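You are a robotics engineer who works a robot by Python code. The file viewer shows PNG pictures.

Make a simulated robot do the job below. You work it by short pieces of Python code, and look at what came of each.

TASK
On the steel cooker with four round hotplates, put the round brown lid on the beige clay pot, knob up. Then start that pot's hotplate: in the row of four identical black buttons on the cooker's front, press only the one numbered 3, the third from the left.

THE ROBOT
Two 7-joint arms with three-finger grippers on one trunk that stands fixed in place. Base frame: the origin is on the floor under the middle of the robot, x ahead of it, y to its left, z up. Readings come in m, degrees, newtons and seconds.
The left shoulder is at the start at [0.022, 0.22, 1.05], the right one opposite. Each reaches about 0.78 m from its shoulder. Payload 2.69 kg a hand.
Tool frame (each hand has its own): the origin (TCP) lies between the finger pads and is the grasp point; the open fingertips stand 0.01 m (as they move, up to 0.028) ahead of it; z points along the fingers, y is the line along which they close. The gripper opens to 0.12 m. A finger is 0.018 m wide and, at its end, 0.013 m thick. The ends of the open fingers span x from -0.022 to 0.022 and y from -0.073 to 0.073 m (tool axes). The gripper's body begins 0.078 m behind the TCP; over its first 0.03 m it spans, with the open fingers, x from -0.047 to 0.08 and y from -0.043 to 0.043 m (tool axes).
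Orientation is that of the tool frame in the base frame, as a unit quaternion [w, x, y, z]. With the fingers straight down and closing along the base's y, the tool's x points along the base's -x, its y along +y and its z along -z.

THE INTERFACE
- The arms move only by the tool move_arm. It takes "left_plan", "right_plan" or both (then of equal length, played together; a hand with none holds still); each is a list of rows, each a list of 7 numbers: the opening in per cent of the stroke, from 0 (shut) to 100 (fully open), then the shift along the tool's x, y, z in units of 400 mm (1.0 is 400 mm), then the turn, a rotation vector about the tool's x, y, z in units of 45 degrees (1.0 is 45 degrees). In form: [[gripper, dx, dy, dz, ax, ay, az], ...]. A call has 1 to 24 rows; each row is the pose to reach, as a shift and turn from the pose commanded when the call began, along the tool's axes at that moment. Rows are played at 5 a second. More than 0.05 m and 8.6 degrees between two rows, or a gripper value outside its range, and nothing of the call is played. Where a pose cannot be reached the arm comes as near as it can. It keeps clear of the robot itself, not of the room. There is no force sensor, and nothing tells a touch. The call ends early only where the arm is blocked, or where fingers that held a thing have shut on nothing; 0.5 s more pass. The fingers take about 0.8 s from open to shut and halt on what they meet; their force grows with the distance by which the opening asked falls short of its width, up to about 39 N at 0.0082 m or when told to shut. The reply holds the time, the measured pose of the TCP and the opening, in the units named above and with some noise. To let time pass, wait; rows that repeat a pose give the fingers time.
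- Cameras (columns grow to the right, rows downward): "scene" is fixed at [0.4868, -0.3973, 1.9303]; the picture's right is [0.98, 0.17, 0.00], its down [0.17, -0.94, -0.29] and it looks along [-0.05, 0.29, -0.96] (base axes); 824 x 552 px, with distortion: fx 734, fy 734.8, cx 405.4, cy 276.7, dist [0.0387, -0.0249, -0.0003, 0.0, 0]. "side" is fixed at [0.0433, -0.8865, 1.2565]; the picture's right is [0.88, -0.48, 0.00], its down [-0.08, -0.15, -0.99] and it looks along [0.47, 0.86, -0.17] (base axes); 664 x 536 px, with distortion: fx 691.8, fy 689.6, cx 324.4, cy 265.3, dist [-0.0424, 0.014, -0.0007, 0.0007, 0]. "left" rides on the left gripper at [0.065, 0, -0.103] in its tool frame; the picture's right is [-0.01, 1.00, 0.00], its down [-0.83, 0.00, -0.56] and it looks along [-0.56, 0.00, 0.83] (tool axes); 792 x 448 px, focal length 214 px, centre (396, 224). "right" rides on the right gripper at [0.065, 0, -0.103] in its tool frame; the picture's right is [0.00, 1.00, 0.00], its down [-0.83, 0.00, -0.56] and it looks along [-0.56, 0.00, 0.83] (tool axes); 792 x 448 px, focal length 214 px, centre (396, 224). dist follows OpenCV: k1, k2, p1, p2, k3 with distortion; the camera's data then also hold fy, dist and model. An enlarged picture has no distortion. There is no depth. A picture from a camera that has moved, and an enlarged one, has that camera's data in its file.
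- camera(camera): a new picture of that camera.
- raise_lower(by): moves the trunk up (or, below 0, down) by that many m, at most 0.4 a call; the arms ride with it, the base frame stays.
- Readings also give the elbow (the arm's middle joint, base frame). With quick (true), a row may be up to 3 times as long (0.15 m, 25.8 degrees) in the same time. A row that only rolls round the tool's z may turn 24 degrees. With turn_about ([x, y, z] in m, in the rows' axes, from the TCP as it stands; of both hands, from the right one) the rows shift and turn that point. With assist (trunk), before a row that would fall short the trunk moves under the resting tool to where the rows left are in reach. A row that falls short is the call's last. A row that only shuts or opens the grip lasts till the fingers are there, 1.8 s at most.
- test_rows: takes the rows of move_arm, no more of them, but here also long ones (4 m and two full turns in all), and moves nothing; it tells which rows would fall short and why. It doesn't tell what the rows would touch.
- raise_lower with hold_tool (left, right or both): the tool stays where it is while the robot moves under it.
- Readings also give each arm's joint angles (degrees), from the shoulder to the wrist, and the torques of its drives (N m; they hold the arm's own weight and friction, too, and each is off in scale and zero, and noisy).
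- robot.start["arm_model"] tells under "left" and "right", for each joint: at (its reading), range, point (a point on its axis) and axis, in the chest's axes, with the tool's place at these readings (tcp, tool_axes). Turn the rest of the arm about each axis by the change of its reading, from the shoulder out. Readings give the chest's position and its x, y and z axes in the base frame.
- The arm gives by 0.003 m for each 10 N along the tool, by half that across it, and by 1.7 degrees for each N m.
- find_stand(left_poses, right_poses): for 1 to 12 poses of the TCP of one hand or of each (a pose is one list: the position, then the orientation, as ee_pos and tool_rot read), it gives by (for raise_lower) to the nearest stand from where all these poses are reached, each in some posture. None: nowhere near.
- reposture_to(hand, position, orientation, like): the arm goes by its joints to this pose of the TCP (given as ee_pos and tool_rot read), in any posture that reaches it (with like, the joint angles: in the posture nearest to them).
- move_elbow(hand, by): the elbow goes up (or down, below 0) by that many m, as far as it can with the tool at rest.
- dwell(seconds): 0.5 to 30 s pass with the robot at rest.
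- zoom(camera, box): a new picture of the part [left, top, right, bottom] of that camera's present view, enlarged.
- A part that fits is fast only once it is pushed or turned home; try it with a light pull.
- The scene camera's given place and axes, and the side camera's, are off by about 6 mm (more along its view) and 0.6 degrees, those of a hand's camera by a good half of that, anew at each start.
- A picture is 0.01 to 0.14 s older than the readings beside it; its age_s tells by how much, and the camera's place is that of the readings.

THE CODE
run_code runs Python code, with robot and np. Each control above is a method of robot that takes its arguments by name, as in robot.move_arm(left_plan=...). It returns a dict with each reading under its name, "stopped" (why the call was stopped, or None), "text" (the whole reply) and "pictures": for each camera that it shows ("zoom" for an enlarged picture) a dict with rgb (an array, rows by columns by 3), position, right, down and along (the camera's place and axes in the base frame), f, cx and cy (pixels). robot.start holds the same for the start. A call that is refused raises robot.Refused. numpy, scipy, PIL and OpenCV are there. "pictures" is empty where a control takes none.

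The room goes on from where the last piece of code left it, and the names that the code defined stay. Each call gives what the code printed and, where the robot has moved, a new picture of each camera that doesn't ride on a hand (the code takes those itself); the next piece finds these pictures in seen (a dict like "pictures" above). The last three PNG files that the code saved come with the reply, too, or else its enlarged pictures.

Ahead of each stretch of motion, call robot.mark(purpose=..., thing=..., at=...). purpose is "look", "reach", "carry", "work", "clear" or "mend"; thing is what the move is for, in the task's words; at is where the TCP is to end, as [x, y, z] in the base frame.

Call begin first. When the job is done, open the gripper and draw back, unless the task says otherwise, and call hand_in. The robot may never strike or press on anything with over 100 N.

Request:
begin()

```text
The code runs in /workdir/runs/start0.
clock: 0.0
left_ee_pos: [0.2767, 0.0531, 1.1735]
left_tool_rot: [0.0, -0.001, 1.0, -0.001]
left_gripper_width: 0.12
left_joint angles: [163.9, 17.4, 81.3, 82.2, -34.4, -106.6, 69.0]
left_joint torques: [7.53, 1.82, 3.21, -3.5, -0.03, -0.13, 0.02]
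left_elbow: [0.1724, 0.2793, 1.2934]
right_ee_pos: [0.3249, -0.2439, 1.1739]
right_tool_rot: [0.0, 0.001, 1.0, 0.0]
right_gripper_width: 0.1201
right_joint angles: [169.6, 39.4, 63.5, 82.6, -44.1, -114.6, 41.6]
right_joint torques: [8.46, -2.83, 4.48, -3.39, 0.12, -0.02, 0.0]
right_elbow: [0.1376, -0.3871, 1.2635]
trunk travel left (down, up): [-0.412, 0.025]
chest position: [0.0026, -0.0013, 1.0551]
chest axes: [[0.9685, 0.0, -0.2489], [0.0, 1.0, 0.0], [0.2489, 0.0, 0.9685]]
at 0 s; pictures: scene, side
```

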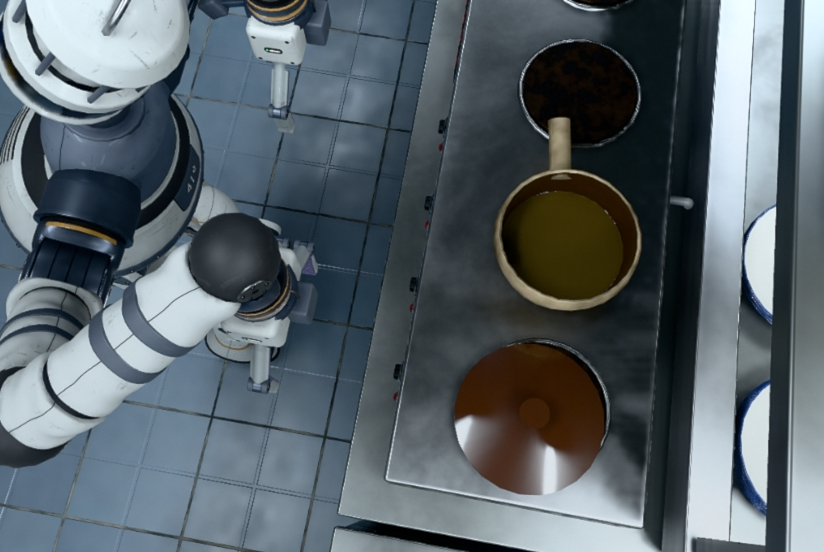

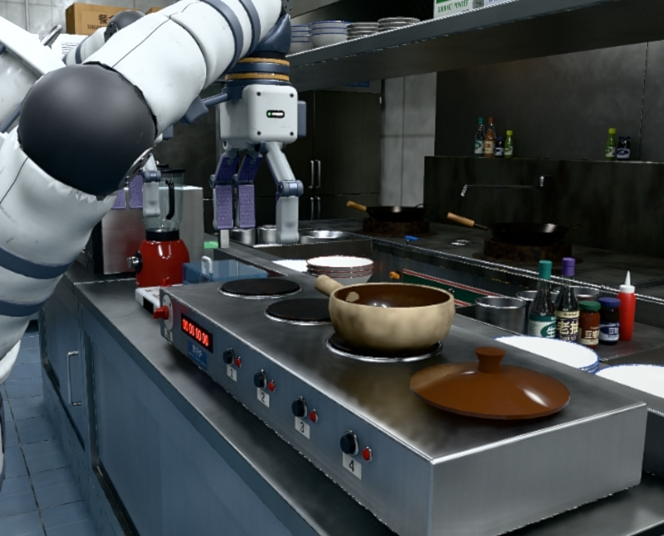

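```python
from PIL import Image
import json
S=robot.start
print(S.keys())
for k,p in S['pictures'].items():
    print(k,{a:b for a,b in p.items() if a!='rgb'})
print(S['arm_model'])
z1=robot.zoom(camera='side',box=[395,325,585,435])
z2=robot.zoom(camera='side',box=[300,260,470,380])
z3=robot.zoom(camera='side',box=[200,330,400,490])
print(z1['text'])
print({a:b for a,b in z1['pictures']['zoom'].items() if a!='rgb'}, z1['pictures']['zoom']['rgb'].shape)
```

```text
dict_keys(['stopped', 'text', 'clock', 'left_ee_pos', 'left_tool_rot', 'left_gripper_width', 'left_joint angles', 'left_joint torques', 'left_elbow', 'right_ee_pos', 'right_tool_rot', 'right_gripper_width', 'right_joint angles', 'right_joint torques', 'right_elbow', 'trunk travel left (down, up)', 'chest position', 'chest axes', 'pictures', 'arm_model'])
scene {'position': array([ 0.4868, -0.3973,  1.9303]), 'right': array([0.9847, 0.1741, 0.    ]), 'down': array([ 0.1664, -0.9412, -0.294 ]), 'along': array([-0.0512,  0.2895, -0.9558]), 'f': 734.0, 'cx': 405.4, 'cy': 276.7, 'fy': 734.8, 'dist': array([ 0.0387, -0.0249, -0.0003,  0.    ,  0.    ]), 'model': 'radial', 'age_s': 0.039}
right {'position': array([ 0.2613, -0.2448,  1.2775]), 'right': array([-4.9e-03,  1.0e+00,  5.0e-04]), 'down': array([0.8311, 0.0038, 0.5561]), 'along': array([ 0.5561,  0.0031, -0.8311]), 'f': 213.7, 'cx': 396.0, 'cy': 224.0, 'age_s': 0.052}
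left {'position': array([0.2123, 0.0523, 1.2772]), 'right': array([ 3.e-03,  1.e+00, -7.e-04]), 'down': array([ 0.8306, -0.002 ,  0.5568]), 'along': array([ 0.5568, -0.0022, -0.8306]), 'f': 213.7, 'cx': 396.0, 'cy': 224.0, 'age_s': 0.035}
side {'position': array([ 0.0433, -0.8865,  1.2565]), 'right': array([ 0.8766, -0.4812,  0.    ]), 'down': array([-0.0811, -0.1477, -0.9857]), 'along': array([ 0.4743,  0.8641, -0.1684]), 'f': 691.8, 'cx': 324.4, 'cy': 265.3, 'fy': 689.6, 'dist': array([-0.0424,  0.014 , -0.0007,  0.0007,  0.    ]), 'model': 'radial', 'age_s': 0.026}
{'left': {'at': [163.89, 17.35, 81.27, 82.21, -34.4, -106.58, 69.04], 'range': [[-66.0, 170.0], [-23.0, 147.0], [-147.0, 147.0], [2.0, 144.0], [-164.0, 164.0], [-115.0, 115.0], [-172.0, 172.0]], 'point': [[0.02, 0.1542, 0.0], [0.02, 0.2202, 0.0], [0.0431, 0.2463, 0.0801], [0.1036, 0.2804, 0.2739], [0.1326, 0.2154, 0.3299], [0.1804, 0.052, 0.3963], [0.1941, 0.0519, 0.343]], 'axis': [[0.0, -1.0, 0.0], [-0.9607, 0.0, 0.2775], [-0.2649, -0.2983, -0.917], [0.937, 0.1449, -0.3178], [-0.2614, 0.8943, -0.3632], [-0.904, -0.3587, -0.2326], [-0.2496, 0.0011, 0.9683]], 'slides': [False, False, False, False, False, False, False], 'tcp': [0.2354, 0.0517, 0.1829], 'tool_axes': [[-0.9683, -0.0011, -0.2496], [-0.0008, 1.0, -0.0014], [0.2496, -0.0011, -0.9683]]}, 'right': {'at': [169.6, 39.45, 63.47, 82.61, -44.12, -114.56, 41.57], 'range': [[-66.0, 170.0], [-23.0, 147.0], [-147.0, 147.0], [2.0, 144.0], [-164.0, 164.0], [-115.0, 115.0], [-172.0, 172.0]], 'point': [[0.02, -0.1542, 0.0], [0.02, -0.2202, 0.0], [0.0322, -0.2757, 0.0663], [0.076, -0.3857, 0.2347], [0.1257, -0.3541, 0.3035], [0.2272, -0.2438, 0.4081], [0.2409, -0.2438, 0.3548]], 'axis': [[0.0, -1.0, 0.0], [0.9836, 0.0, -0.1806], [0.1394, -0.6354, 0.7595], [-0.8288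, 0.3449, 0.4407], [0.5554, 0.6035, 0.5722], [0.6427, -0.7481, 0.1652], [0.2491, 0.0001, -0.9685]], 'slides': [False, False, False, False, False, False, False], 'tcp': [0.2821, -0.2438, 0.1946], 'tool_axes': [[-0.9685, -0.0001, -0.2491], [-0.0001, 1.0, 0.0001], [0.2491, 0.0001, -0.9685]]}}
3.46 times; it has an f, cx and cy of its own
{'position': array([ 0.0433, -0.8865,  1.2565]), 'right': array([ 0.8766, -0.4812,  0.    ]), 'down': array([-0.0811, -0.1477, -0.9857]), 'along': array([ 0.4743,  0.8641, -0.1684]), 'f': 2392.6, 'cx': -244.4, 'cy': -132.6, 'age_s': 0.026} (536, 664, 3)
at 0 s; pictures: 002_zoom.png, 003_zoom.png, 004_zoom.png
```

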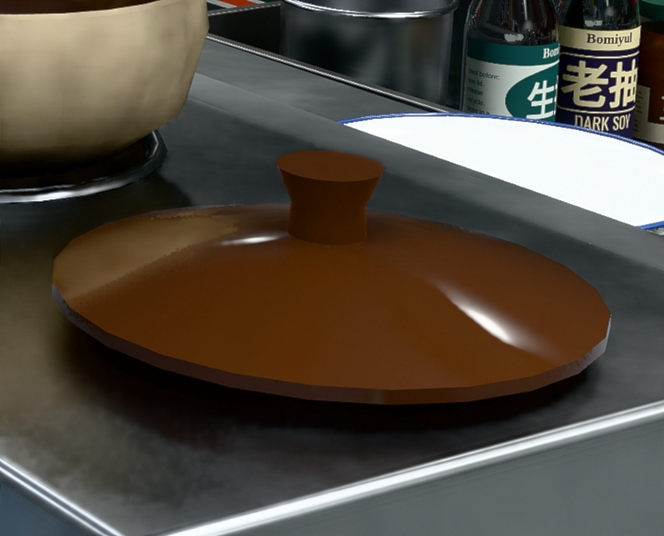

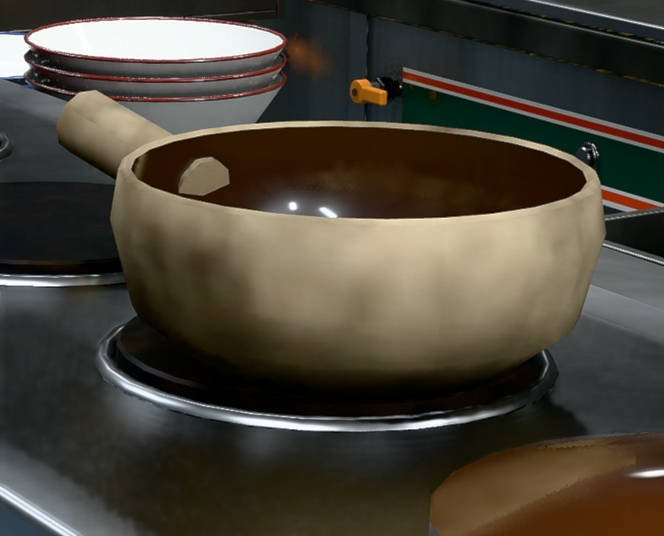

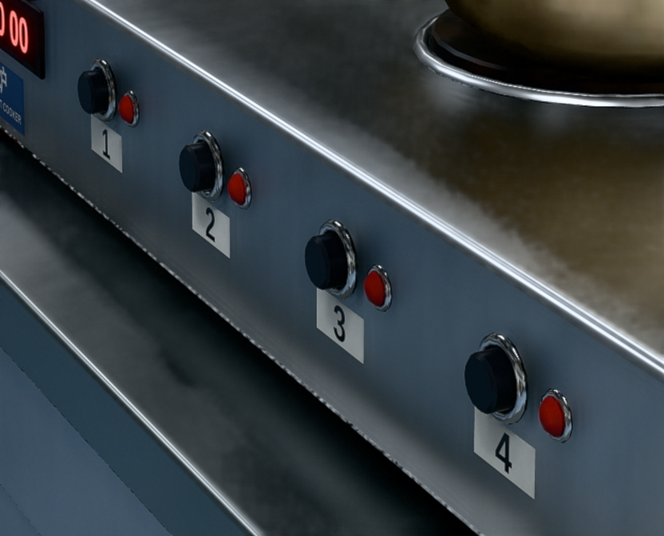

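```python
z4=robot.zoom(camera='scene',box=[435,325,635,505])
z5=robot.zoom(camera='scene',box=[470,150,670,330])
z6=robot.zoom(camera='scene',box=[350,255,490,415])
for z in (z2,z3,z4,z5,z6):
    print({a:b for a,b in z['pictures']['zoom'].items() if a in('f','cx','cy')}, z['pictures']['zoom']['rgb'].shape)
```

```text
{'f': 2695.1, 'cx': 95.2, 'cy': 53.5} (536, 664, 3)
{'f': 2282.9, 'cx': 413.3, 'cy': -213.5} (536, 664, 3)
{'f': 2249.8, 'cx': 16.0, 'cy': -147.4} (549, 824, 3)
{'f': 2244.7, 'cx': -89.5, 'cy': 386.4} (549, 824, 3)
{'f': 2526.5, 'cx': 361.8, 'cy': 74.4} (549, 824, 3)
at 0 s; pictures: 005_zoom.png, 006_zoom.png, 007_zoom.png
```

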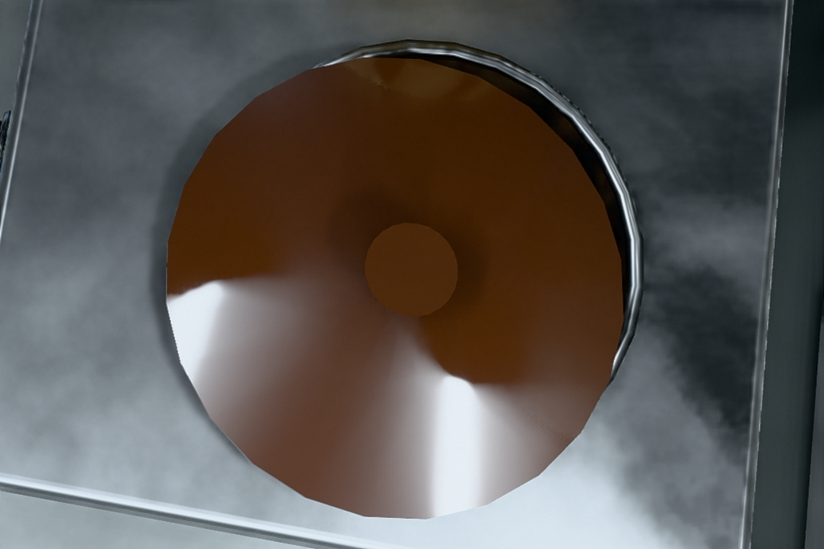

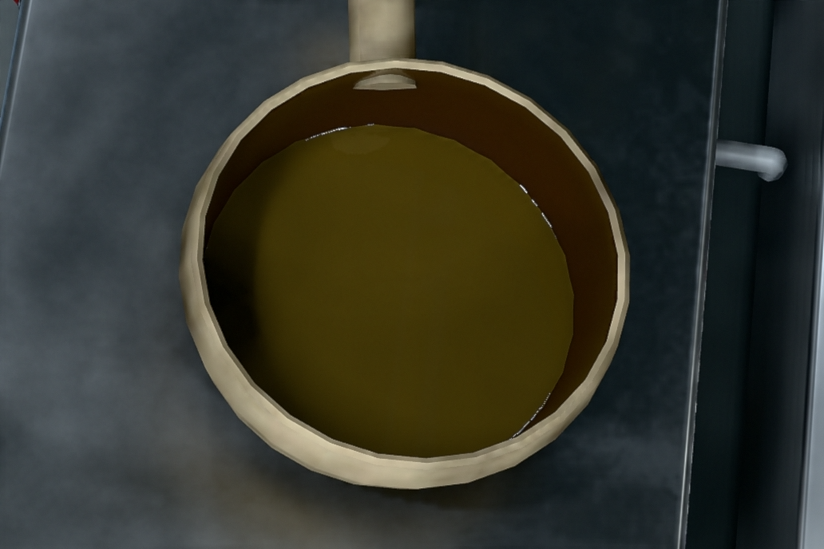

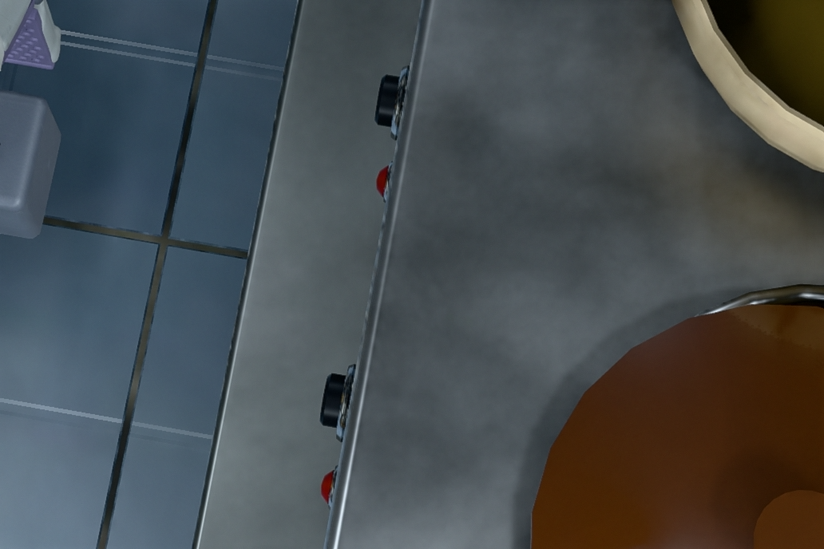

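```python
cr0=robot.camera(camera='right')['pictures']['right']
cl0=robot.camera(camera='left')['pictures']['left']
Image.fromarray(cr0['rgb']).resize((1584,896),Image.LANCZOS).save('r0.png')
Image.fromarray(cl0['rgb']).resize((1584,896),Image.LANCZOS).save('l0.png')
```

```text
at 0 s; pictures: r0.png, l0.png
```

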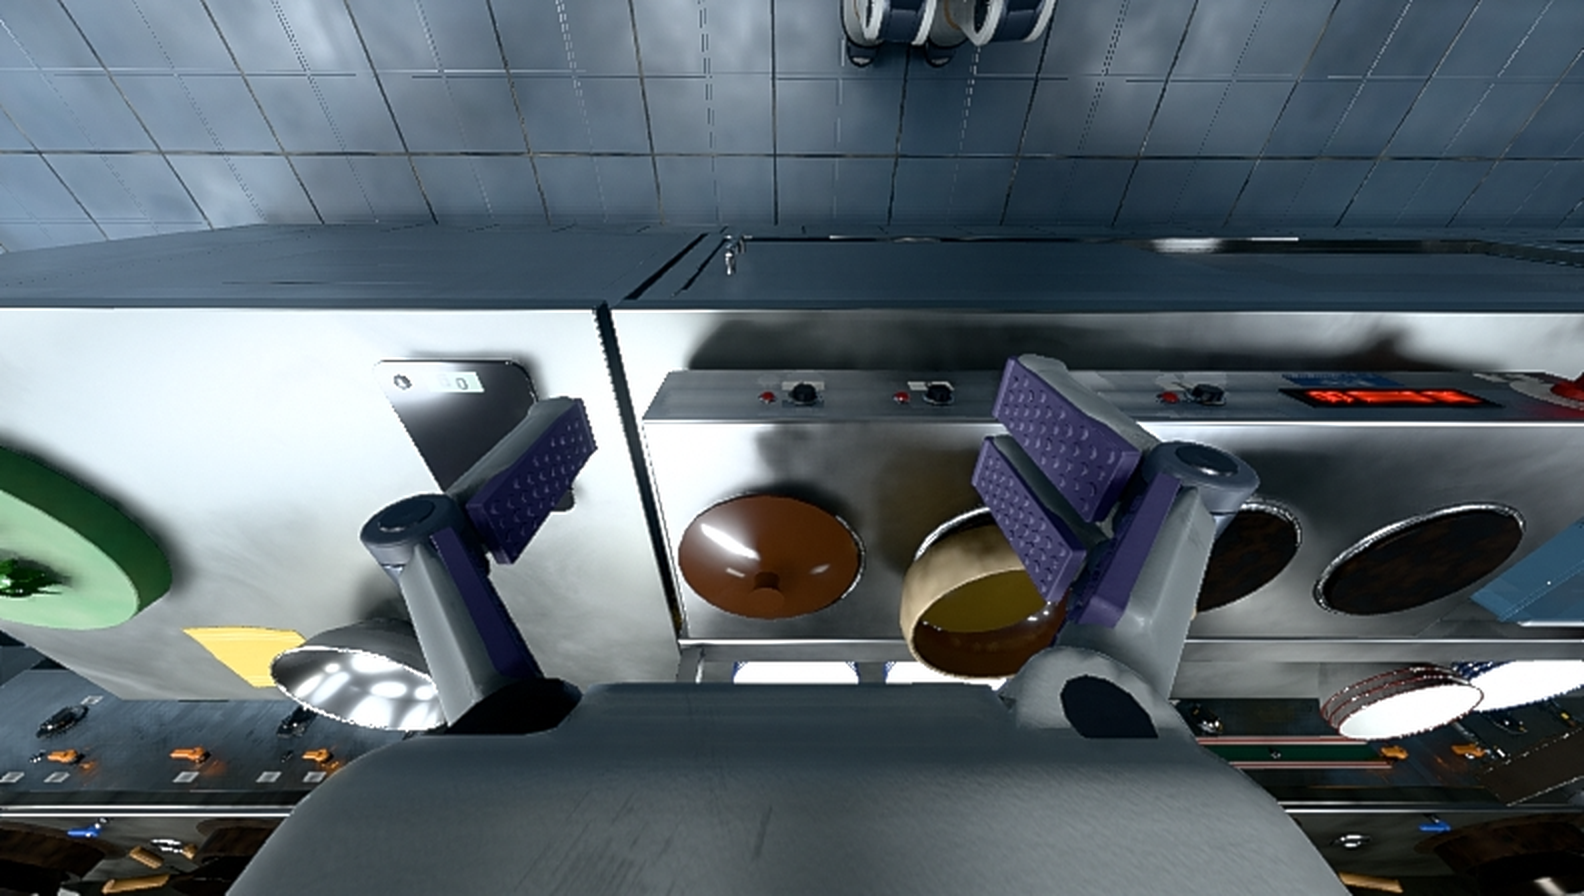

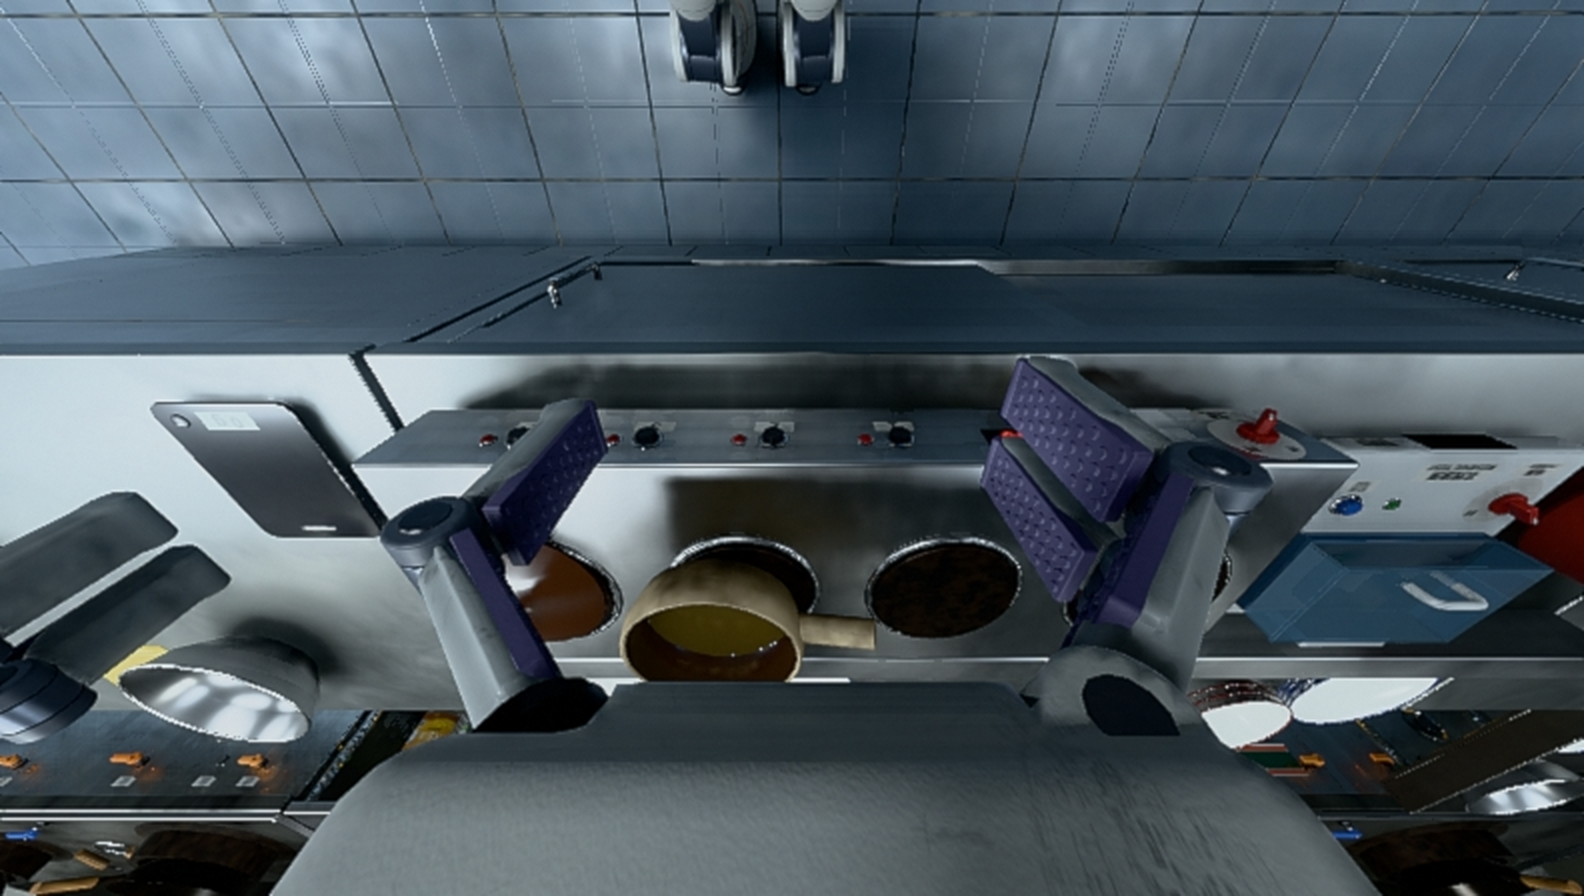

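```python
z7=robot.zoom(camera='right',box=[320,235,452,320])
z8=robot.zoom(camera='right',box=[370,165,500,240])
z9=robot.zoom(camera='left',box=[290,180,470,345])
for z in (z7,z8,z9):
    print({a:b for a,b in z['pictures']['zoom'].items() if a!='rgb'}, z['pictures']['zoom']['rgb'].shape)
```

```text
{'position': array([ 0.2613, -0.2448,  1.2775]), 'right': array([-4.9e-03,  1.0e+00,  5.0e-04]), 'down': array([0.8311, 0.0038, 0.5561]), 'along': array([ 0.5561,  0.0031, -0.8311]), 'f': 1126.4, 'cx': 448.7, 'cy': -58.0, 'age_s': 0.052} (448, 792, 3)
{'position': array([ 0.2613, -0.2448,  1.2775]), 'right': array([-4.9e-03,  1.0e+00,  5.0e-04]), 'down': array([0.8311, 0.0038, 0.5561]), 'along': array([ 0.5561,  0.0031, -0.8311]), 'f': 1276.6, 'cx': 163.0, 'cy': 352.4, 'age_s': 0.052} (448, 792, 3)
{'position': array([0.2123, 0.0523, 1.2772]), 'right': array([ 3.e-03,  1.e+00, -7.e-04]), 'down': array([ 0.8306, -0.002 ,  0.5568]), 'along': array([ 0.5568, -0.0022, -0.8306]), 'f': 580.3, 'cx': 439.4, 'cy': 119.5, 'age_s': 0.035} (448, 792, 3)
at 0 s; pictures: 010_zoom.png, 011_zoom.png, 012_zoom.png
```

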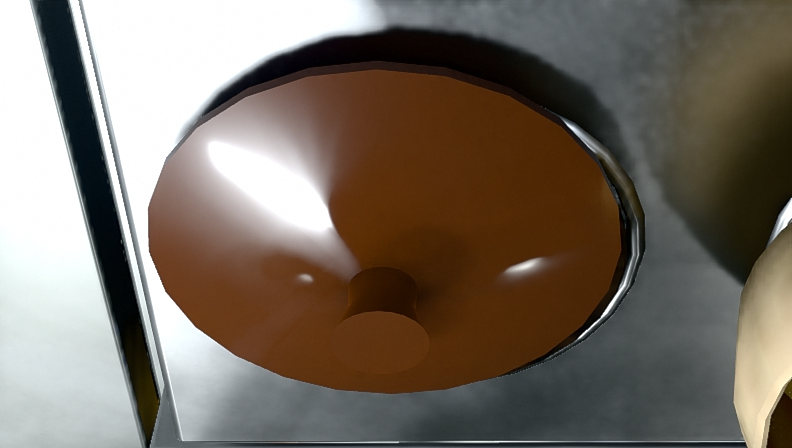

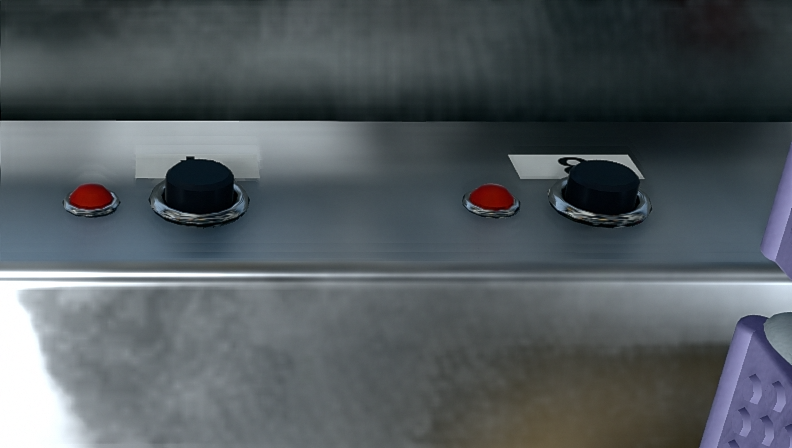

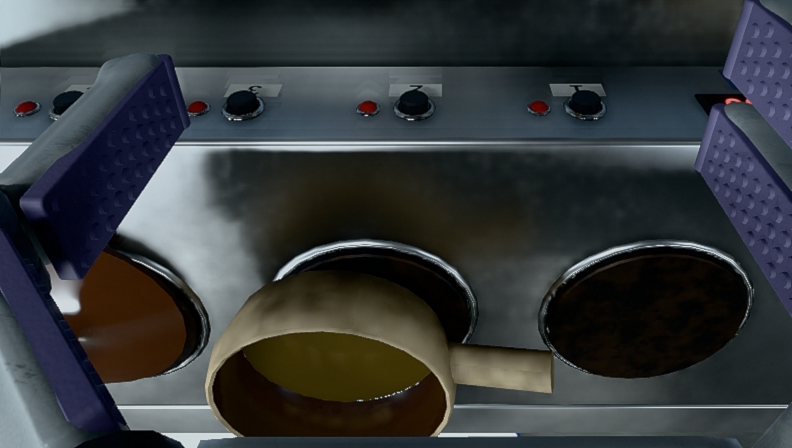

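```python
import cv2
from scipy.optimize import least_squares
from scipy.spatial.transform import Rotation as Rot, Slerp
def Z(z): return z['pictures']['zoom']
def ray(c,u,v):
    x=(u-c['cx'])/c['f']; y=(v-c['cy'])/c.get('fy',c['f'])
    if 'dist' in c:
        K=np.array([[c['f'],0,c['cx']],[0,c['fy'],c['cy']],[0,0,1]])
        x,y=cv2.undistortPoints(np.array([[[u,v]]],float),K,np.array(c['dist']))[0,0]
    d=c['along']+x*c['right']+y*c['down']
    return np.array(c['position']),d/np.linalg.norm(d)
def proj(c,P):
    P=np.atleast_2d(P)-c['position']
    z=P@c['along']; x=P@c['right']/z; y=P@c['down']/z
    if 'dist' in c:
        k1,k2,p1,p2,k3=c['dist']; r2=x*x+y*y; s=1+k1*r2+k2*r2*r2+k3*r2**3
        x,y=x*s+2*p1*x*y+p2*(r2+2*x*x), y*s+p1*(r2+2*y*y)+2*p2*x*y
    return np.stack([c['cx']+c['f']*x,c['cy']+c.get('fy',c['f'])*y],1)
def tri(obs):
    A=np.zeros((3,3));b=np.zeros(3);rs=[]
    for c,u,v in obs:
        o,d=ray(c,u,v);M=np.eye(3)-np.outer(d,d);A+=M;b+=M@o;rs.append((o,M))
    P=np.linalg.solve(A,b)
    return P.round(4),[round(float(np.linalg.norm(M@(P-o))),4) for o,M in rs]
def onz(c,u,v,z):
    o,d=ray(c,u,v);return o+d*(z-o[2])/d[2]
print('knob top',tri([(Z(z1),330,166),(Z(z4),411.5,269.5),(Z(z7),381,342.5)]))
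print('knob top',tri([(Z(z1),330,166),(Z(z4),411.5,269.5)]))
print('knob top',tri([(Z(z4),411.5,269.5),(Z(z7),381,342.5)]))
print('knob top',tri([(Z(z1),330,166),(Z(z7),381,342.5)]))
print('b3',tri([(Z(z3),319,263),(Z(z6),379,100),(Z(z8),604,174),(Z(z9),241,98)]))
print('b4',tri([(Z(z3),481,382),(Z(z6),324,400),(Z(z8),200,172)]))
print('lamp3',tri([(Z(z3),377,288),(Z(z6),385,182),(Z(z8),491,199),(Z(z9),198,107)]))
print('lamp4',tri([(Z(z3),553,415),(Z(z6),330,487),(Z(z8),91,198),(Z(z9),27,107)]))
```

```text
knob top (array([ 0.6229, -0.2651,  1.0083]), [0.0042, 0.0033, 0.0033])
knob top (array([ 0.6243, -0.2621,  1.0065]), [0.003, 0.003])
knob top (array([ 0.6259, -0.2664,  1.0071]), [0.0023, 0.0023])
knob top (array([ 0.6166, -0.2677,  1.0109]), [0.002, 0.002])
b3 (array([ 0.4387, -0.0982,  0.9084]), [0.0057, 0.0025, 0.0051, 0.0018])
b4 (array([ 0.4375, -0.2285,  0.9104]), [0.0049, 0.0038, 0.0036])
lamp3 (array([ 0.4472, -0.1327,  0.9083]), [0.0058, 0.0026, 0.0054, 0.0019])
lamp4 (array([ 0.4471, -0.2619,  0.9088]), [0.0051, 0.0027, 0.0051, 0.0019])
at 0 s; pictures: none, as the robot has not moved
```

```python
z10=robot.zoom(camera='right',box=[435,235,570,345])
z11=robot.zoom(camera='left',box=[295,195,465,240])
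z12=robot.zoom(camera='scene',box=[380,105,500,245])
```

```text
at 0 s; pictures: 013_zoom.png, 014_zoom.png, 015_zoom.png
```

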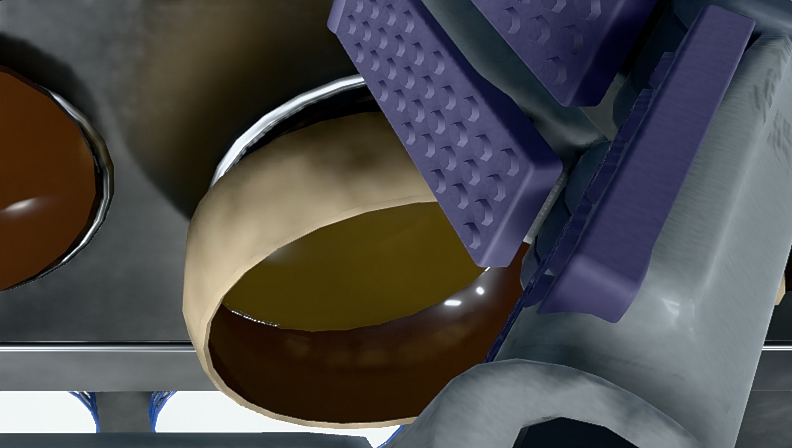

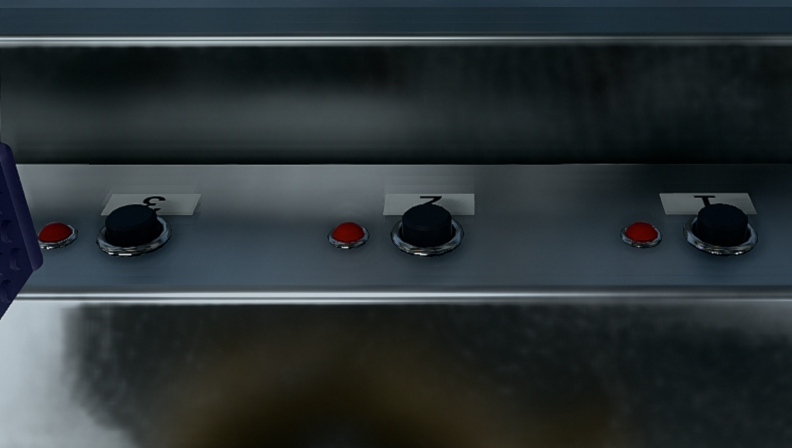

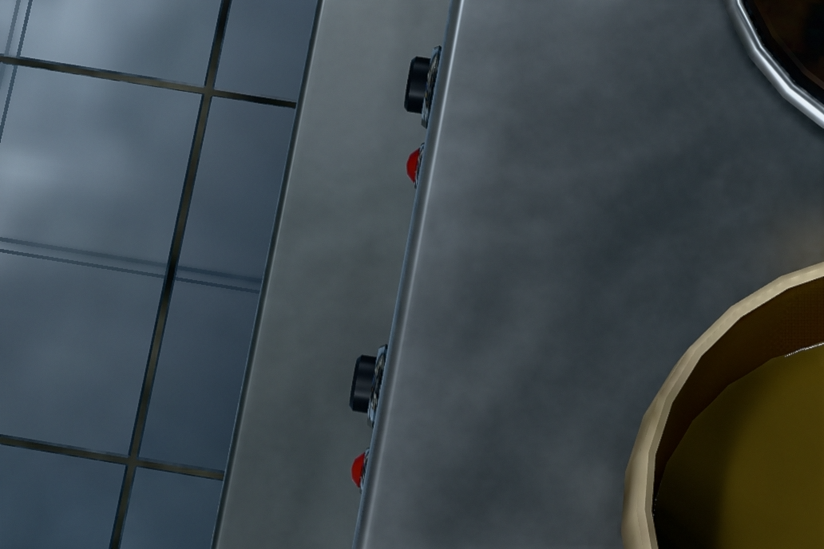

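```python
pts={
 'knob':[('side',Z(z1),330,166),('scene',Z(z4),411.5,269.5),('right',Z(z7),381,342.5)],
 'b3':[('side',Z(z3),319,263),('scene',Z(z6),378,100),('right',Z(z8),604,174),('left',Z(z11),131,217)],
 'b4':[('side',Z(z3),481,382),('scene',Z(z6),323,400),('right',Z(z8),200,172)],
 'b2':[('side',Z(z3),190,168),('scene',Z(z12),353,383),('left',Z(z11),427,217)],
 'b1':[('side',Z(z3),87,93),('scene',Z(z12),408,84),('left',Z(z11),722,216)],
 'l3':[('side',Z(z3),376,288),('scene',Z(z6),385,182),('right',Z(z8),491,197),('left',Z(z11),54,232)],
 'l4':[('side',Z(z3),552,415),('scene',Z(z6),330,487),('right',Z(z8),91,196)],
 'l2':[('side',Z(z3),237,188),('scene',Z(z12),360,469),('left',Z(z11),348,232)],
 'l1':[('side',Z(z3),127,108),('scene',Z(z12),415,165),('left',Z(z11),641,232)],
}
circ={
 'pot_in':[('scene',Z(z5),[(203,262),(207,213),(221,170),(248,130),(288,100),(335,78),(385,68),(440,72),(487,87),(535,113),(572,150),(600,194),(616,243),(617,291),(607,337),(585,380),(552,415),(510,440),(461,455),(410,458),(358,451),(309,429),(267,397),(234,356),(211,309)]),
           ('side',Z(z2),[(132,168),(146,153),(215,132),(330,125),(450,131),(550,153),(585,179),(577,193),(545,204),(491,213),(425,218),(350,217),(280,212),(215,204),(165,192),(140,181)]),
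           ('right',Z(z10),[(209,325),(223,294),(254,264),(296,238),(347,217),(398,204),(437,202),(208,352),(222,381),(255,405),(296,418),(345,423),(400,419)]),
           ('left',Z(z9),[(213,385),(222,363),(250,343),(290,333),(330,332),(375,341),(412,359),(437,382),(447,405),(440,428),(218,412)])],
 'lid':[('scene',Z(z4),[(167,297),(168,243),(183,186),(215,134),(256,96),(312,68),(372,57),(430,59),(577,153),(606,206),(622,263),(622,322),(610,381),(581,434),(540,475),(486,504),(428,518),(364,516),(304,497),(251,463)]),
        ('side',Z(z1),[(53,264),(73,238),(115,220),(54,287),(75,315),(122,342),(195,367),(285,385),(385,391),(480,386),(555,369),(600,344),(611,316),(600,288),(565,263),(517,242)]),
        ('right',Z(z7),[(149,205),(149,250),(166,291),(196,327),(236,356),(284,378),(336,390),(391,394),(446,389),(498,376),(547,354),(586,324),(612,286),(621,245),(618,202),(379,69),(316,75),(440,73),(257,93),(500,90)])],
}
def adj(c,p,hand=False):
    c=dict(c); B=np.stack([c['right'],c['down'],c['along']],1)
    R=B@Rot.from_rotvec(p[3:]).as_matrix()
    c['position']=c['position']+B@p[:3]; c['right'],c['down'],c['along']=R.T
    return c
names=['scene','side','right','left']
def BA(pts,circ,c0,verbose=True):
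    pk=list(pts);ck=list(circ)
    x0=np.r_[np.zeros(24),np.concatenate([tri([(c,u,v) for n,c,u,v in pts[k]])[0] for k in pk]),np.concatenate([c0[k] for k in ck])]
    th=np.linspace(0,2*np.pi,361)
    def unpack(x):
        cam={n:x[6*i:6*i+6] for i,n in enumerate(names)}
        P={k:x[24+3*i:27+3*i] for i,k in enumerate(pk)}
        o=24+3*len(pk)
        C={k:x[o+4*i:o+4*i+4] for i,k in enumerate(ck)}
        return cam,P,C
    def res(x):
        cam,P,C=unpack(x);r=[]
        for n in names:
            s=1 if n in('scene','side') else .55
            r+=list(cam[n][:3]/(np.array([.0035,.0035,.006])*s))+list(cam[n][3:]/(np.radians(.35)*s))
        for k in pk:
            for n,c,u,v in pts[k]:
                r+=list((proj(adj(c,cam[n]),P[k])[0]-[u,v])/2.0)
        for k in ck:
            cx,cy,cz,R=C[k]
            Q=np.stack([cx+R*np.cos(th),cy+R*np.sin(th),cz+0*th],1)
            for n,c,L in circ[k]:
                q=proj(adj(c,cam[n]),Q);L=np.array(L,float)
                i=np.argmin(((L[:,None]-q[None,:-1])**2).sum(2),1)
                t=q[i+1]-q[(i-1)%360];t/=np.linalg.norm(t,axis=1)[:,None]
                d=L-q[i]; r+=list((d[:,0]*t[:,1]-d[:,1]*t[:,0])/2.5)
        for a in 'bl':
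            ks=[a+str(i) for i in (1,2,3,4) if a+str(i) in P]
            zs=np.array([P[k][2] for k in ks]); r+=list((zs-zs.mean())/.0004)
        return np.array(r)
    s=least_squares(res,x0,x_scale=.01)
    cam,P,C=unpack(s.x)
    sd=np.sqrt(np.diag(np.linalg.inv(s.jac.T@s.jac)));_,Ps,Cs=unpack(sd)
    if verbose:
        print('cost',s.cost,len(s.fun))
        for n in names: print(n,(cam[n][:3]*1000).round(1),np.degrees(cam[n][3:]).round(2))
        for k in P: print(k,P[k].round(4),Ps[k].round(4))
        for k in C: print(k,C[k].round(4),Cs[k].round(4))
    return cam,P,C
c0={'pot_in':[.63,-.06,1.03,.085],'lid':[.622,-.265,.965,.1]}
cam,P,C=BA(pts,circ,c0)
```

```text
cost 16.81919878496722 211
scene [ 0.6 -0.4 -2.2] [-0.14 -0.12  0.04]
side [2.3 0.6 0.4] [-0.14  0.3  -0.19]
right [ 1.2 -0.3 -0.5] [0.03 0.22 0.17]
left [-1.  -0.3 -0.6] [ 0.04 -0.12 -0.06]
knob [ 0.6261 -0.2664  1.0054] [0.0026 0.0017 0.0025]
b3 [ 0.4399 -0.0996  0.9067] [0.002  0.0017 0.0028]
b4 [ 0.4396 -0.2292  0.9068] [0.002  0.0016 0.0028]
b2 [0.4399 0.0301 0.9068] [0.0022 0.002  0.0028]
b1 [0.4398 0.1593 0.9068] [0.0023 0.0025 0.0029]
l3 [ 0.4481 -0.1346  0.9069] [0.002  0.0016 0.0028]
l4 [ 0.4481 -0.2639  0.9069] [0.002  0.0016 0.0028]
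l2 [ 0.4479 -0.0045  0.907 ] [0.0021 0.0019 0.0028]
l1 [0.448  0.1248 0.907 ] [0.0023 0.0023 0.0028]
pot_in [ 0.6376 -0.0341  1.0315  0.0885] [0.0026 0.0018 0.0024 0.0005]
lid [ 0.6262 -0.2661  0.9605  0.098 ] [0.0025 0.0017 0.0026 0.0005]
at 0 s; pictures: none, as the robot has not moved
```

```python
def q2R(q): return Rot.from_quat([q[1],q[2],q[3],q[0]])
def R2q(R):
    q=R.as_quat(); return [float(q[3]),float(q[0]),float(q[1]),float(q[2])]
Rdown=q2R([0,0,1,0])
def ori(tilt,yaw=0,roll=0):
    return Rot.from_euler('z',yaw,degrees=True)*Rot.from_euler('y',-tilt,degrees=True)*Rdown*Rot.from_euler('z',roll,degrees=True)
print(ori(30).as_matrix().round(2))
for t in (0,10,20,30,35,40,45,55):
    for yaw in (0,15):
        ps=[[.626,-.266,1.01]+R2q(ori(t,0)),[.626,-.266,1.12]+R2q(ori(t,0)),[.638,-.034,1.12]+R2q(ori(t,yaw)),[.638,-.034,1.085]+R2q(ori(t,yaw))]
        r=robot.find_stand(right_poses=ps)
        print(t,yaw,r['text'])
sc=adj(S['pictures']['scene'],cam['scene']); sd=adj(S['pictures']['side'],cam['side'])
# lines parallel to y: intersect in the x-z plane
def xz(a,b):
    (o1,d1),(o2,d2)=ray(*a),ray(*b)
    t=np.linalg.solve(np.array([d1[[0,2]],-d2[[0,2]]]).T,(o2-o1)[[0,2]]); return (o1+t[0]*d1).round(4),(o2+t[1]*d2).round(4)
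print('shelf edge',xz((sc,780,200),(sd,450,17)))
print('cooker top front edge',xz((sc,393,440),(sd,400,444)))
print('counter edge',xz((sc,360,400),(sd,250,455)))
```

```text
[[-0.87  0.    0.5 ]
 [ 0.    1.    0.  ]
 [-0.5   0.   -0.87]]
0 0 by: None
0 15 by: None
10 0 by: None
10 15 by: None
20 0 by: None
20 15 by: None
30 0 by: None
30 15 by: None
35 0 by: None
35 15 by: None
40 0 by: None
40 15 by: None
45 0 by: None
45 15 by: None
55 0 by: 0.0
55 15 by: 0.0
shelf edge (array([ 0.7135, -0.1481,  1.4429]), array([ 0.7135, -0.0585,  1.4429]))
cooker top front edge (array([ 0.4557, -0.3247,  0.9398]), array([ 0.4557, -0.318 ,  0.9398]))
counter edge (array([ 0.3933, -0.2679,  0.83  ]), array([ 0.3933, -0.0503,  0.83  ]))
at 0 s; pictures: scene, side
```

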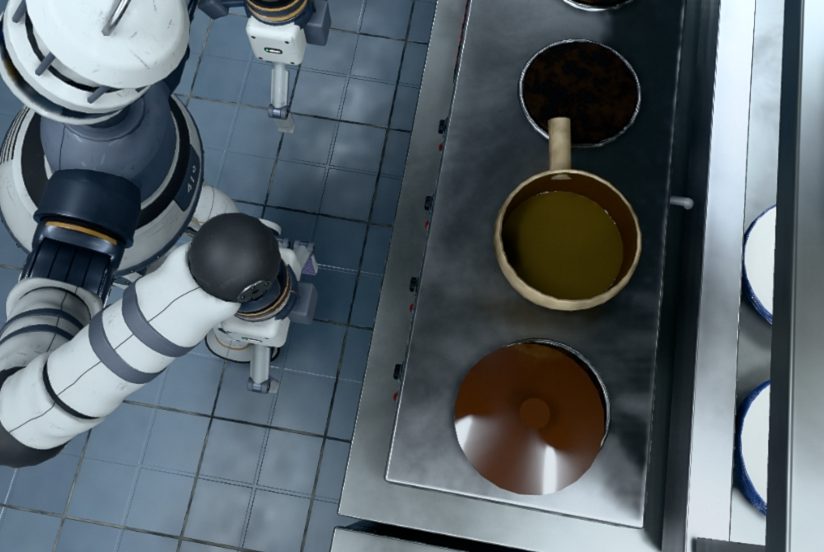

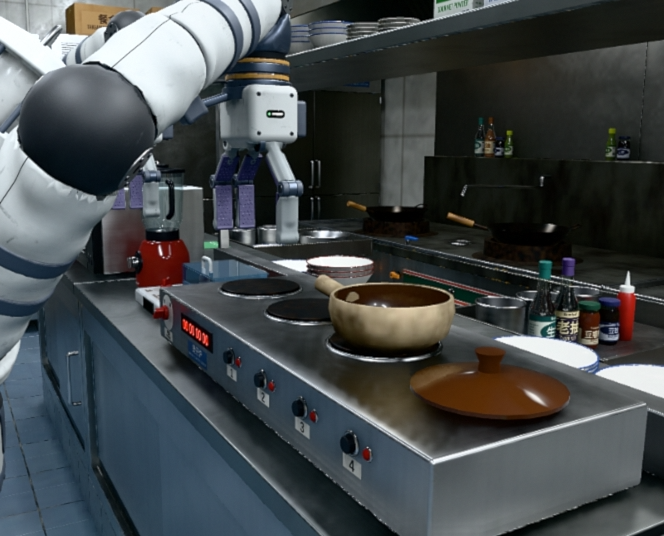

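```python
AM=S['arm_model']
def fk(hand,q,st=S,full=False):
    m=AM[hand];R=np.eye(3);t=np.zeros(3);J=[]
    for i in range(7):
        p=np.array(m['point'][i]);a=np.array(m['axis'][i]);a=a/np.linalg.norm(a)
        J.append(R@p+t)
        Ri=Rot.from_rotvec(a*np.radians(q[i]-m['at'][i])).as_matrix()
        t=t+R@(p-Ri@p);R=R@Ri
    Cx=np.array(st['chest axes']).T;cp=np.array(st['chest position'])
    p=cp+Cx@(R@np.array(m['tcp'])+t);Rt=Cx@R@np.array(m['tool_axes']).T
    if full: return p,Rt,[cp+Cx@j for j in J]
    return p,Rt
print(fk('right',S['right_joint angles']))
for e in (2,10,20,30,40,50,60):
    q=list(S['right_joint angles']);q[3]=e
    p,Rt,J=fk('right',q,full=True);print(e,np.linalg.norm(J[5]-J[1]).round(4))
def rows_from(p0,R0,poses):
    out=[]
    for g,p,R in poses:
        d=R0.inv().apply(np.array(p)-p0)/.4; a=np.degrees((R0.inv()*R).as_rotvec())/45
        out.append([float(g)]+[float(v) for v in d]+[float(v) for v in a])
    return out
p0=np.array(S['right_ee_pos']);R0=q2R(S['right_tool_rot'])
K=np.array([.6261,-.2663,1.0054]);POT=np.array([.6376,-.0341,1.0315])
for t in (30,35,40,45,50):
    Ra=ori(t,-4);Rb=ori(t,17);zA=Ra.apply([0,0,1]);zB=Rb.apply([0,0,1])
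    poses=[(60,K-.07*zA,Ra),(60,K-.012*zA,Ra),(60,K-.012*zA+[0,0,.1],Ra),(60,POT+[0,0,.075]-.012*zB,Rb),(60,POT+[0,0,.048]-.012*zB,Rb)]
    r=robot.test_rows(right_plan=rows_from(p0,R0,poses));print(t,r['text'])
    print('  ',robot.find_stand(right_poses=[list(map(float,p))+R2q(R) for g,p,R in poses])['text'])
```

```text
(array([ 0.32408555, -0.24486151,  1.1734991 ]), array([[-9.99993194e-01, -3.16426470e-04, -1.46247919e-04],
       [-3.44413575e-04,  9.99999777e-01, -6.27439640e-04],
       [ 1.46474027e-04, -6.05603183e-04, -9.99993056e-01]]))
2 0.5609
10 0.5628
20 0.5614
30 0.5556
40 0.5457
50 0.5316
60 0.5134
30 right hand would fall short: row 4, 5 (row 4: the arm is stretched; short by 0.087 m and 8.0 degrees; no clear posture reaches the last pose from here; it does with the tool turned by [4.0, -14.0, 0.0] degrees about the base axes; with assist the robot looks for a place from which the rows are in reach)
   by: None
35 right hand would fall short: row 4 (row 4: the arm is stretched; short by 0.012 m and 1.0 degrees; another posture of the arm reaches the last pose; with assist the robot looks for a place from which the rows are in reach)
   by: None
40 every row is in reach
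   by: None
45 every row is in reach
   by: 0.0
50 every row is in reach
   by: 0.0
at 0 s; pictures: scene, side
```

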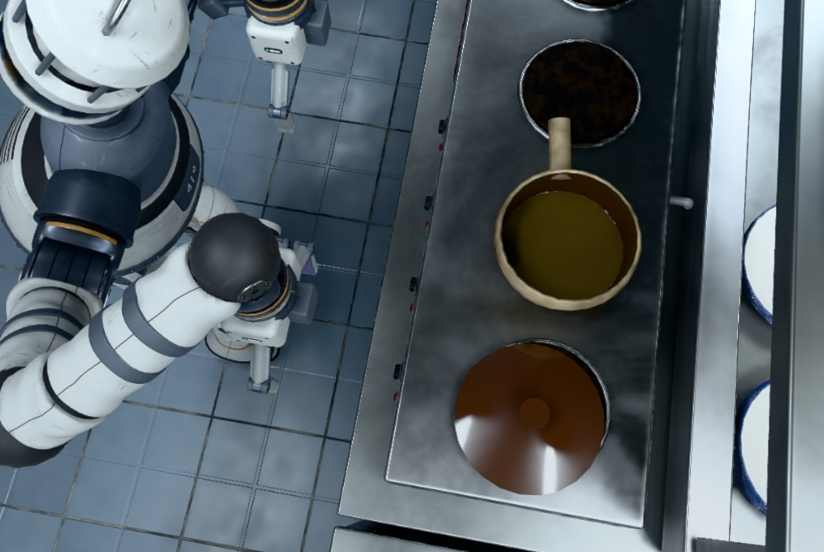

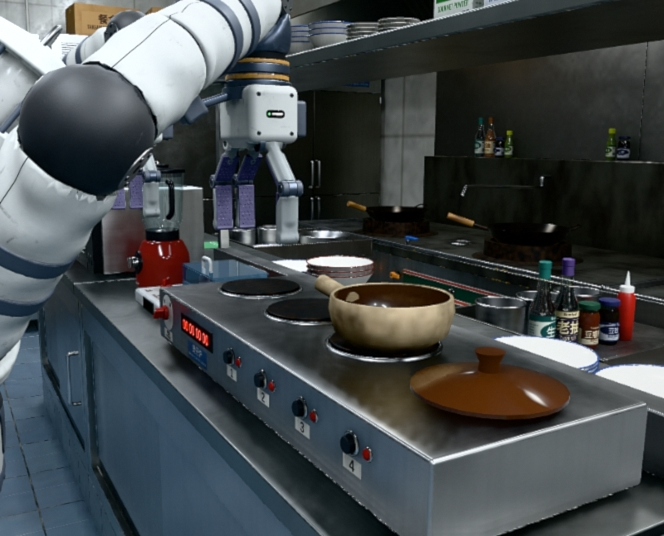

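```python
def show(c,segs,name,camp=None,scale=1):
    im=np.ascontiguousarray(c['rgb']).copy()
    if scale!=1: im=cv2.resize(im,None,fx=scale,fy=scale,interpolation=cv2.INTER_CUBIC)
    cc=adj(c,camp) if camp is not None else c
    for Q,col in segs:
        q=(proj(cc,np.array(Q))+.5)*scale-.5
        if len(q)==1: cv2.circle(im,tuple(int(round(v)) for v in q[0]),2,col,-1)
        else: cv2.polylines(im,[np.round(q*16).astype(np.int32)],False,col,1,cv2.LINE_AA,4)
    Image.fromarray(im).save(name)
def circle(c,r,n=60):
    t=np.linspace(0,2*np.pi,n);return np.stack([c[0]+r*np.cos(t),c[1]+r*np.sin(t),c[2]+0*t],1)
def tips(p,R,w,zt):
    out=[]
    for x0,x1,s in((-.009,.009,-1),(-.022,-.004,1),(.004,.022,1)):
        y0=s*w/2;y1=s*(w/2+.013)
        out.append((p+R.apply([[x0,y0,zt-.03],[x0,y0,zt],[x1,y0,zt],[x1,y0,zt-.03],[x1,y0,zt],[x1,y1,zt],[x0,y1,zt],[x0,y0,zt]]),(0,255,0)))
    out.append(([p],(255,0,0)))
    return out
za=Z(robot.zoom(camera='side',box=[195,145,325,255]))
show(za,tips(p0,R0,.12,.01),'a.png',cam['side'],1.5)
zb=Z(robot.zoom(camera='side',box=[435,325,546,415]))
show(zb,[(circle(K,.0195),(0,255,0)),(circle(K-[0,0,.0255],.0143),(0,255,255))],'b.png',cam['side'],1.5)
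show(cr0,tips(p0,R0,.12,.01),'c.png',cam['right'],2)
```

```text
at 0 s; pictures: a.png, b.png, c.png
```

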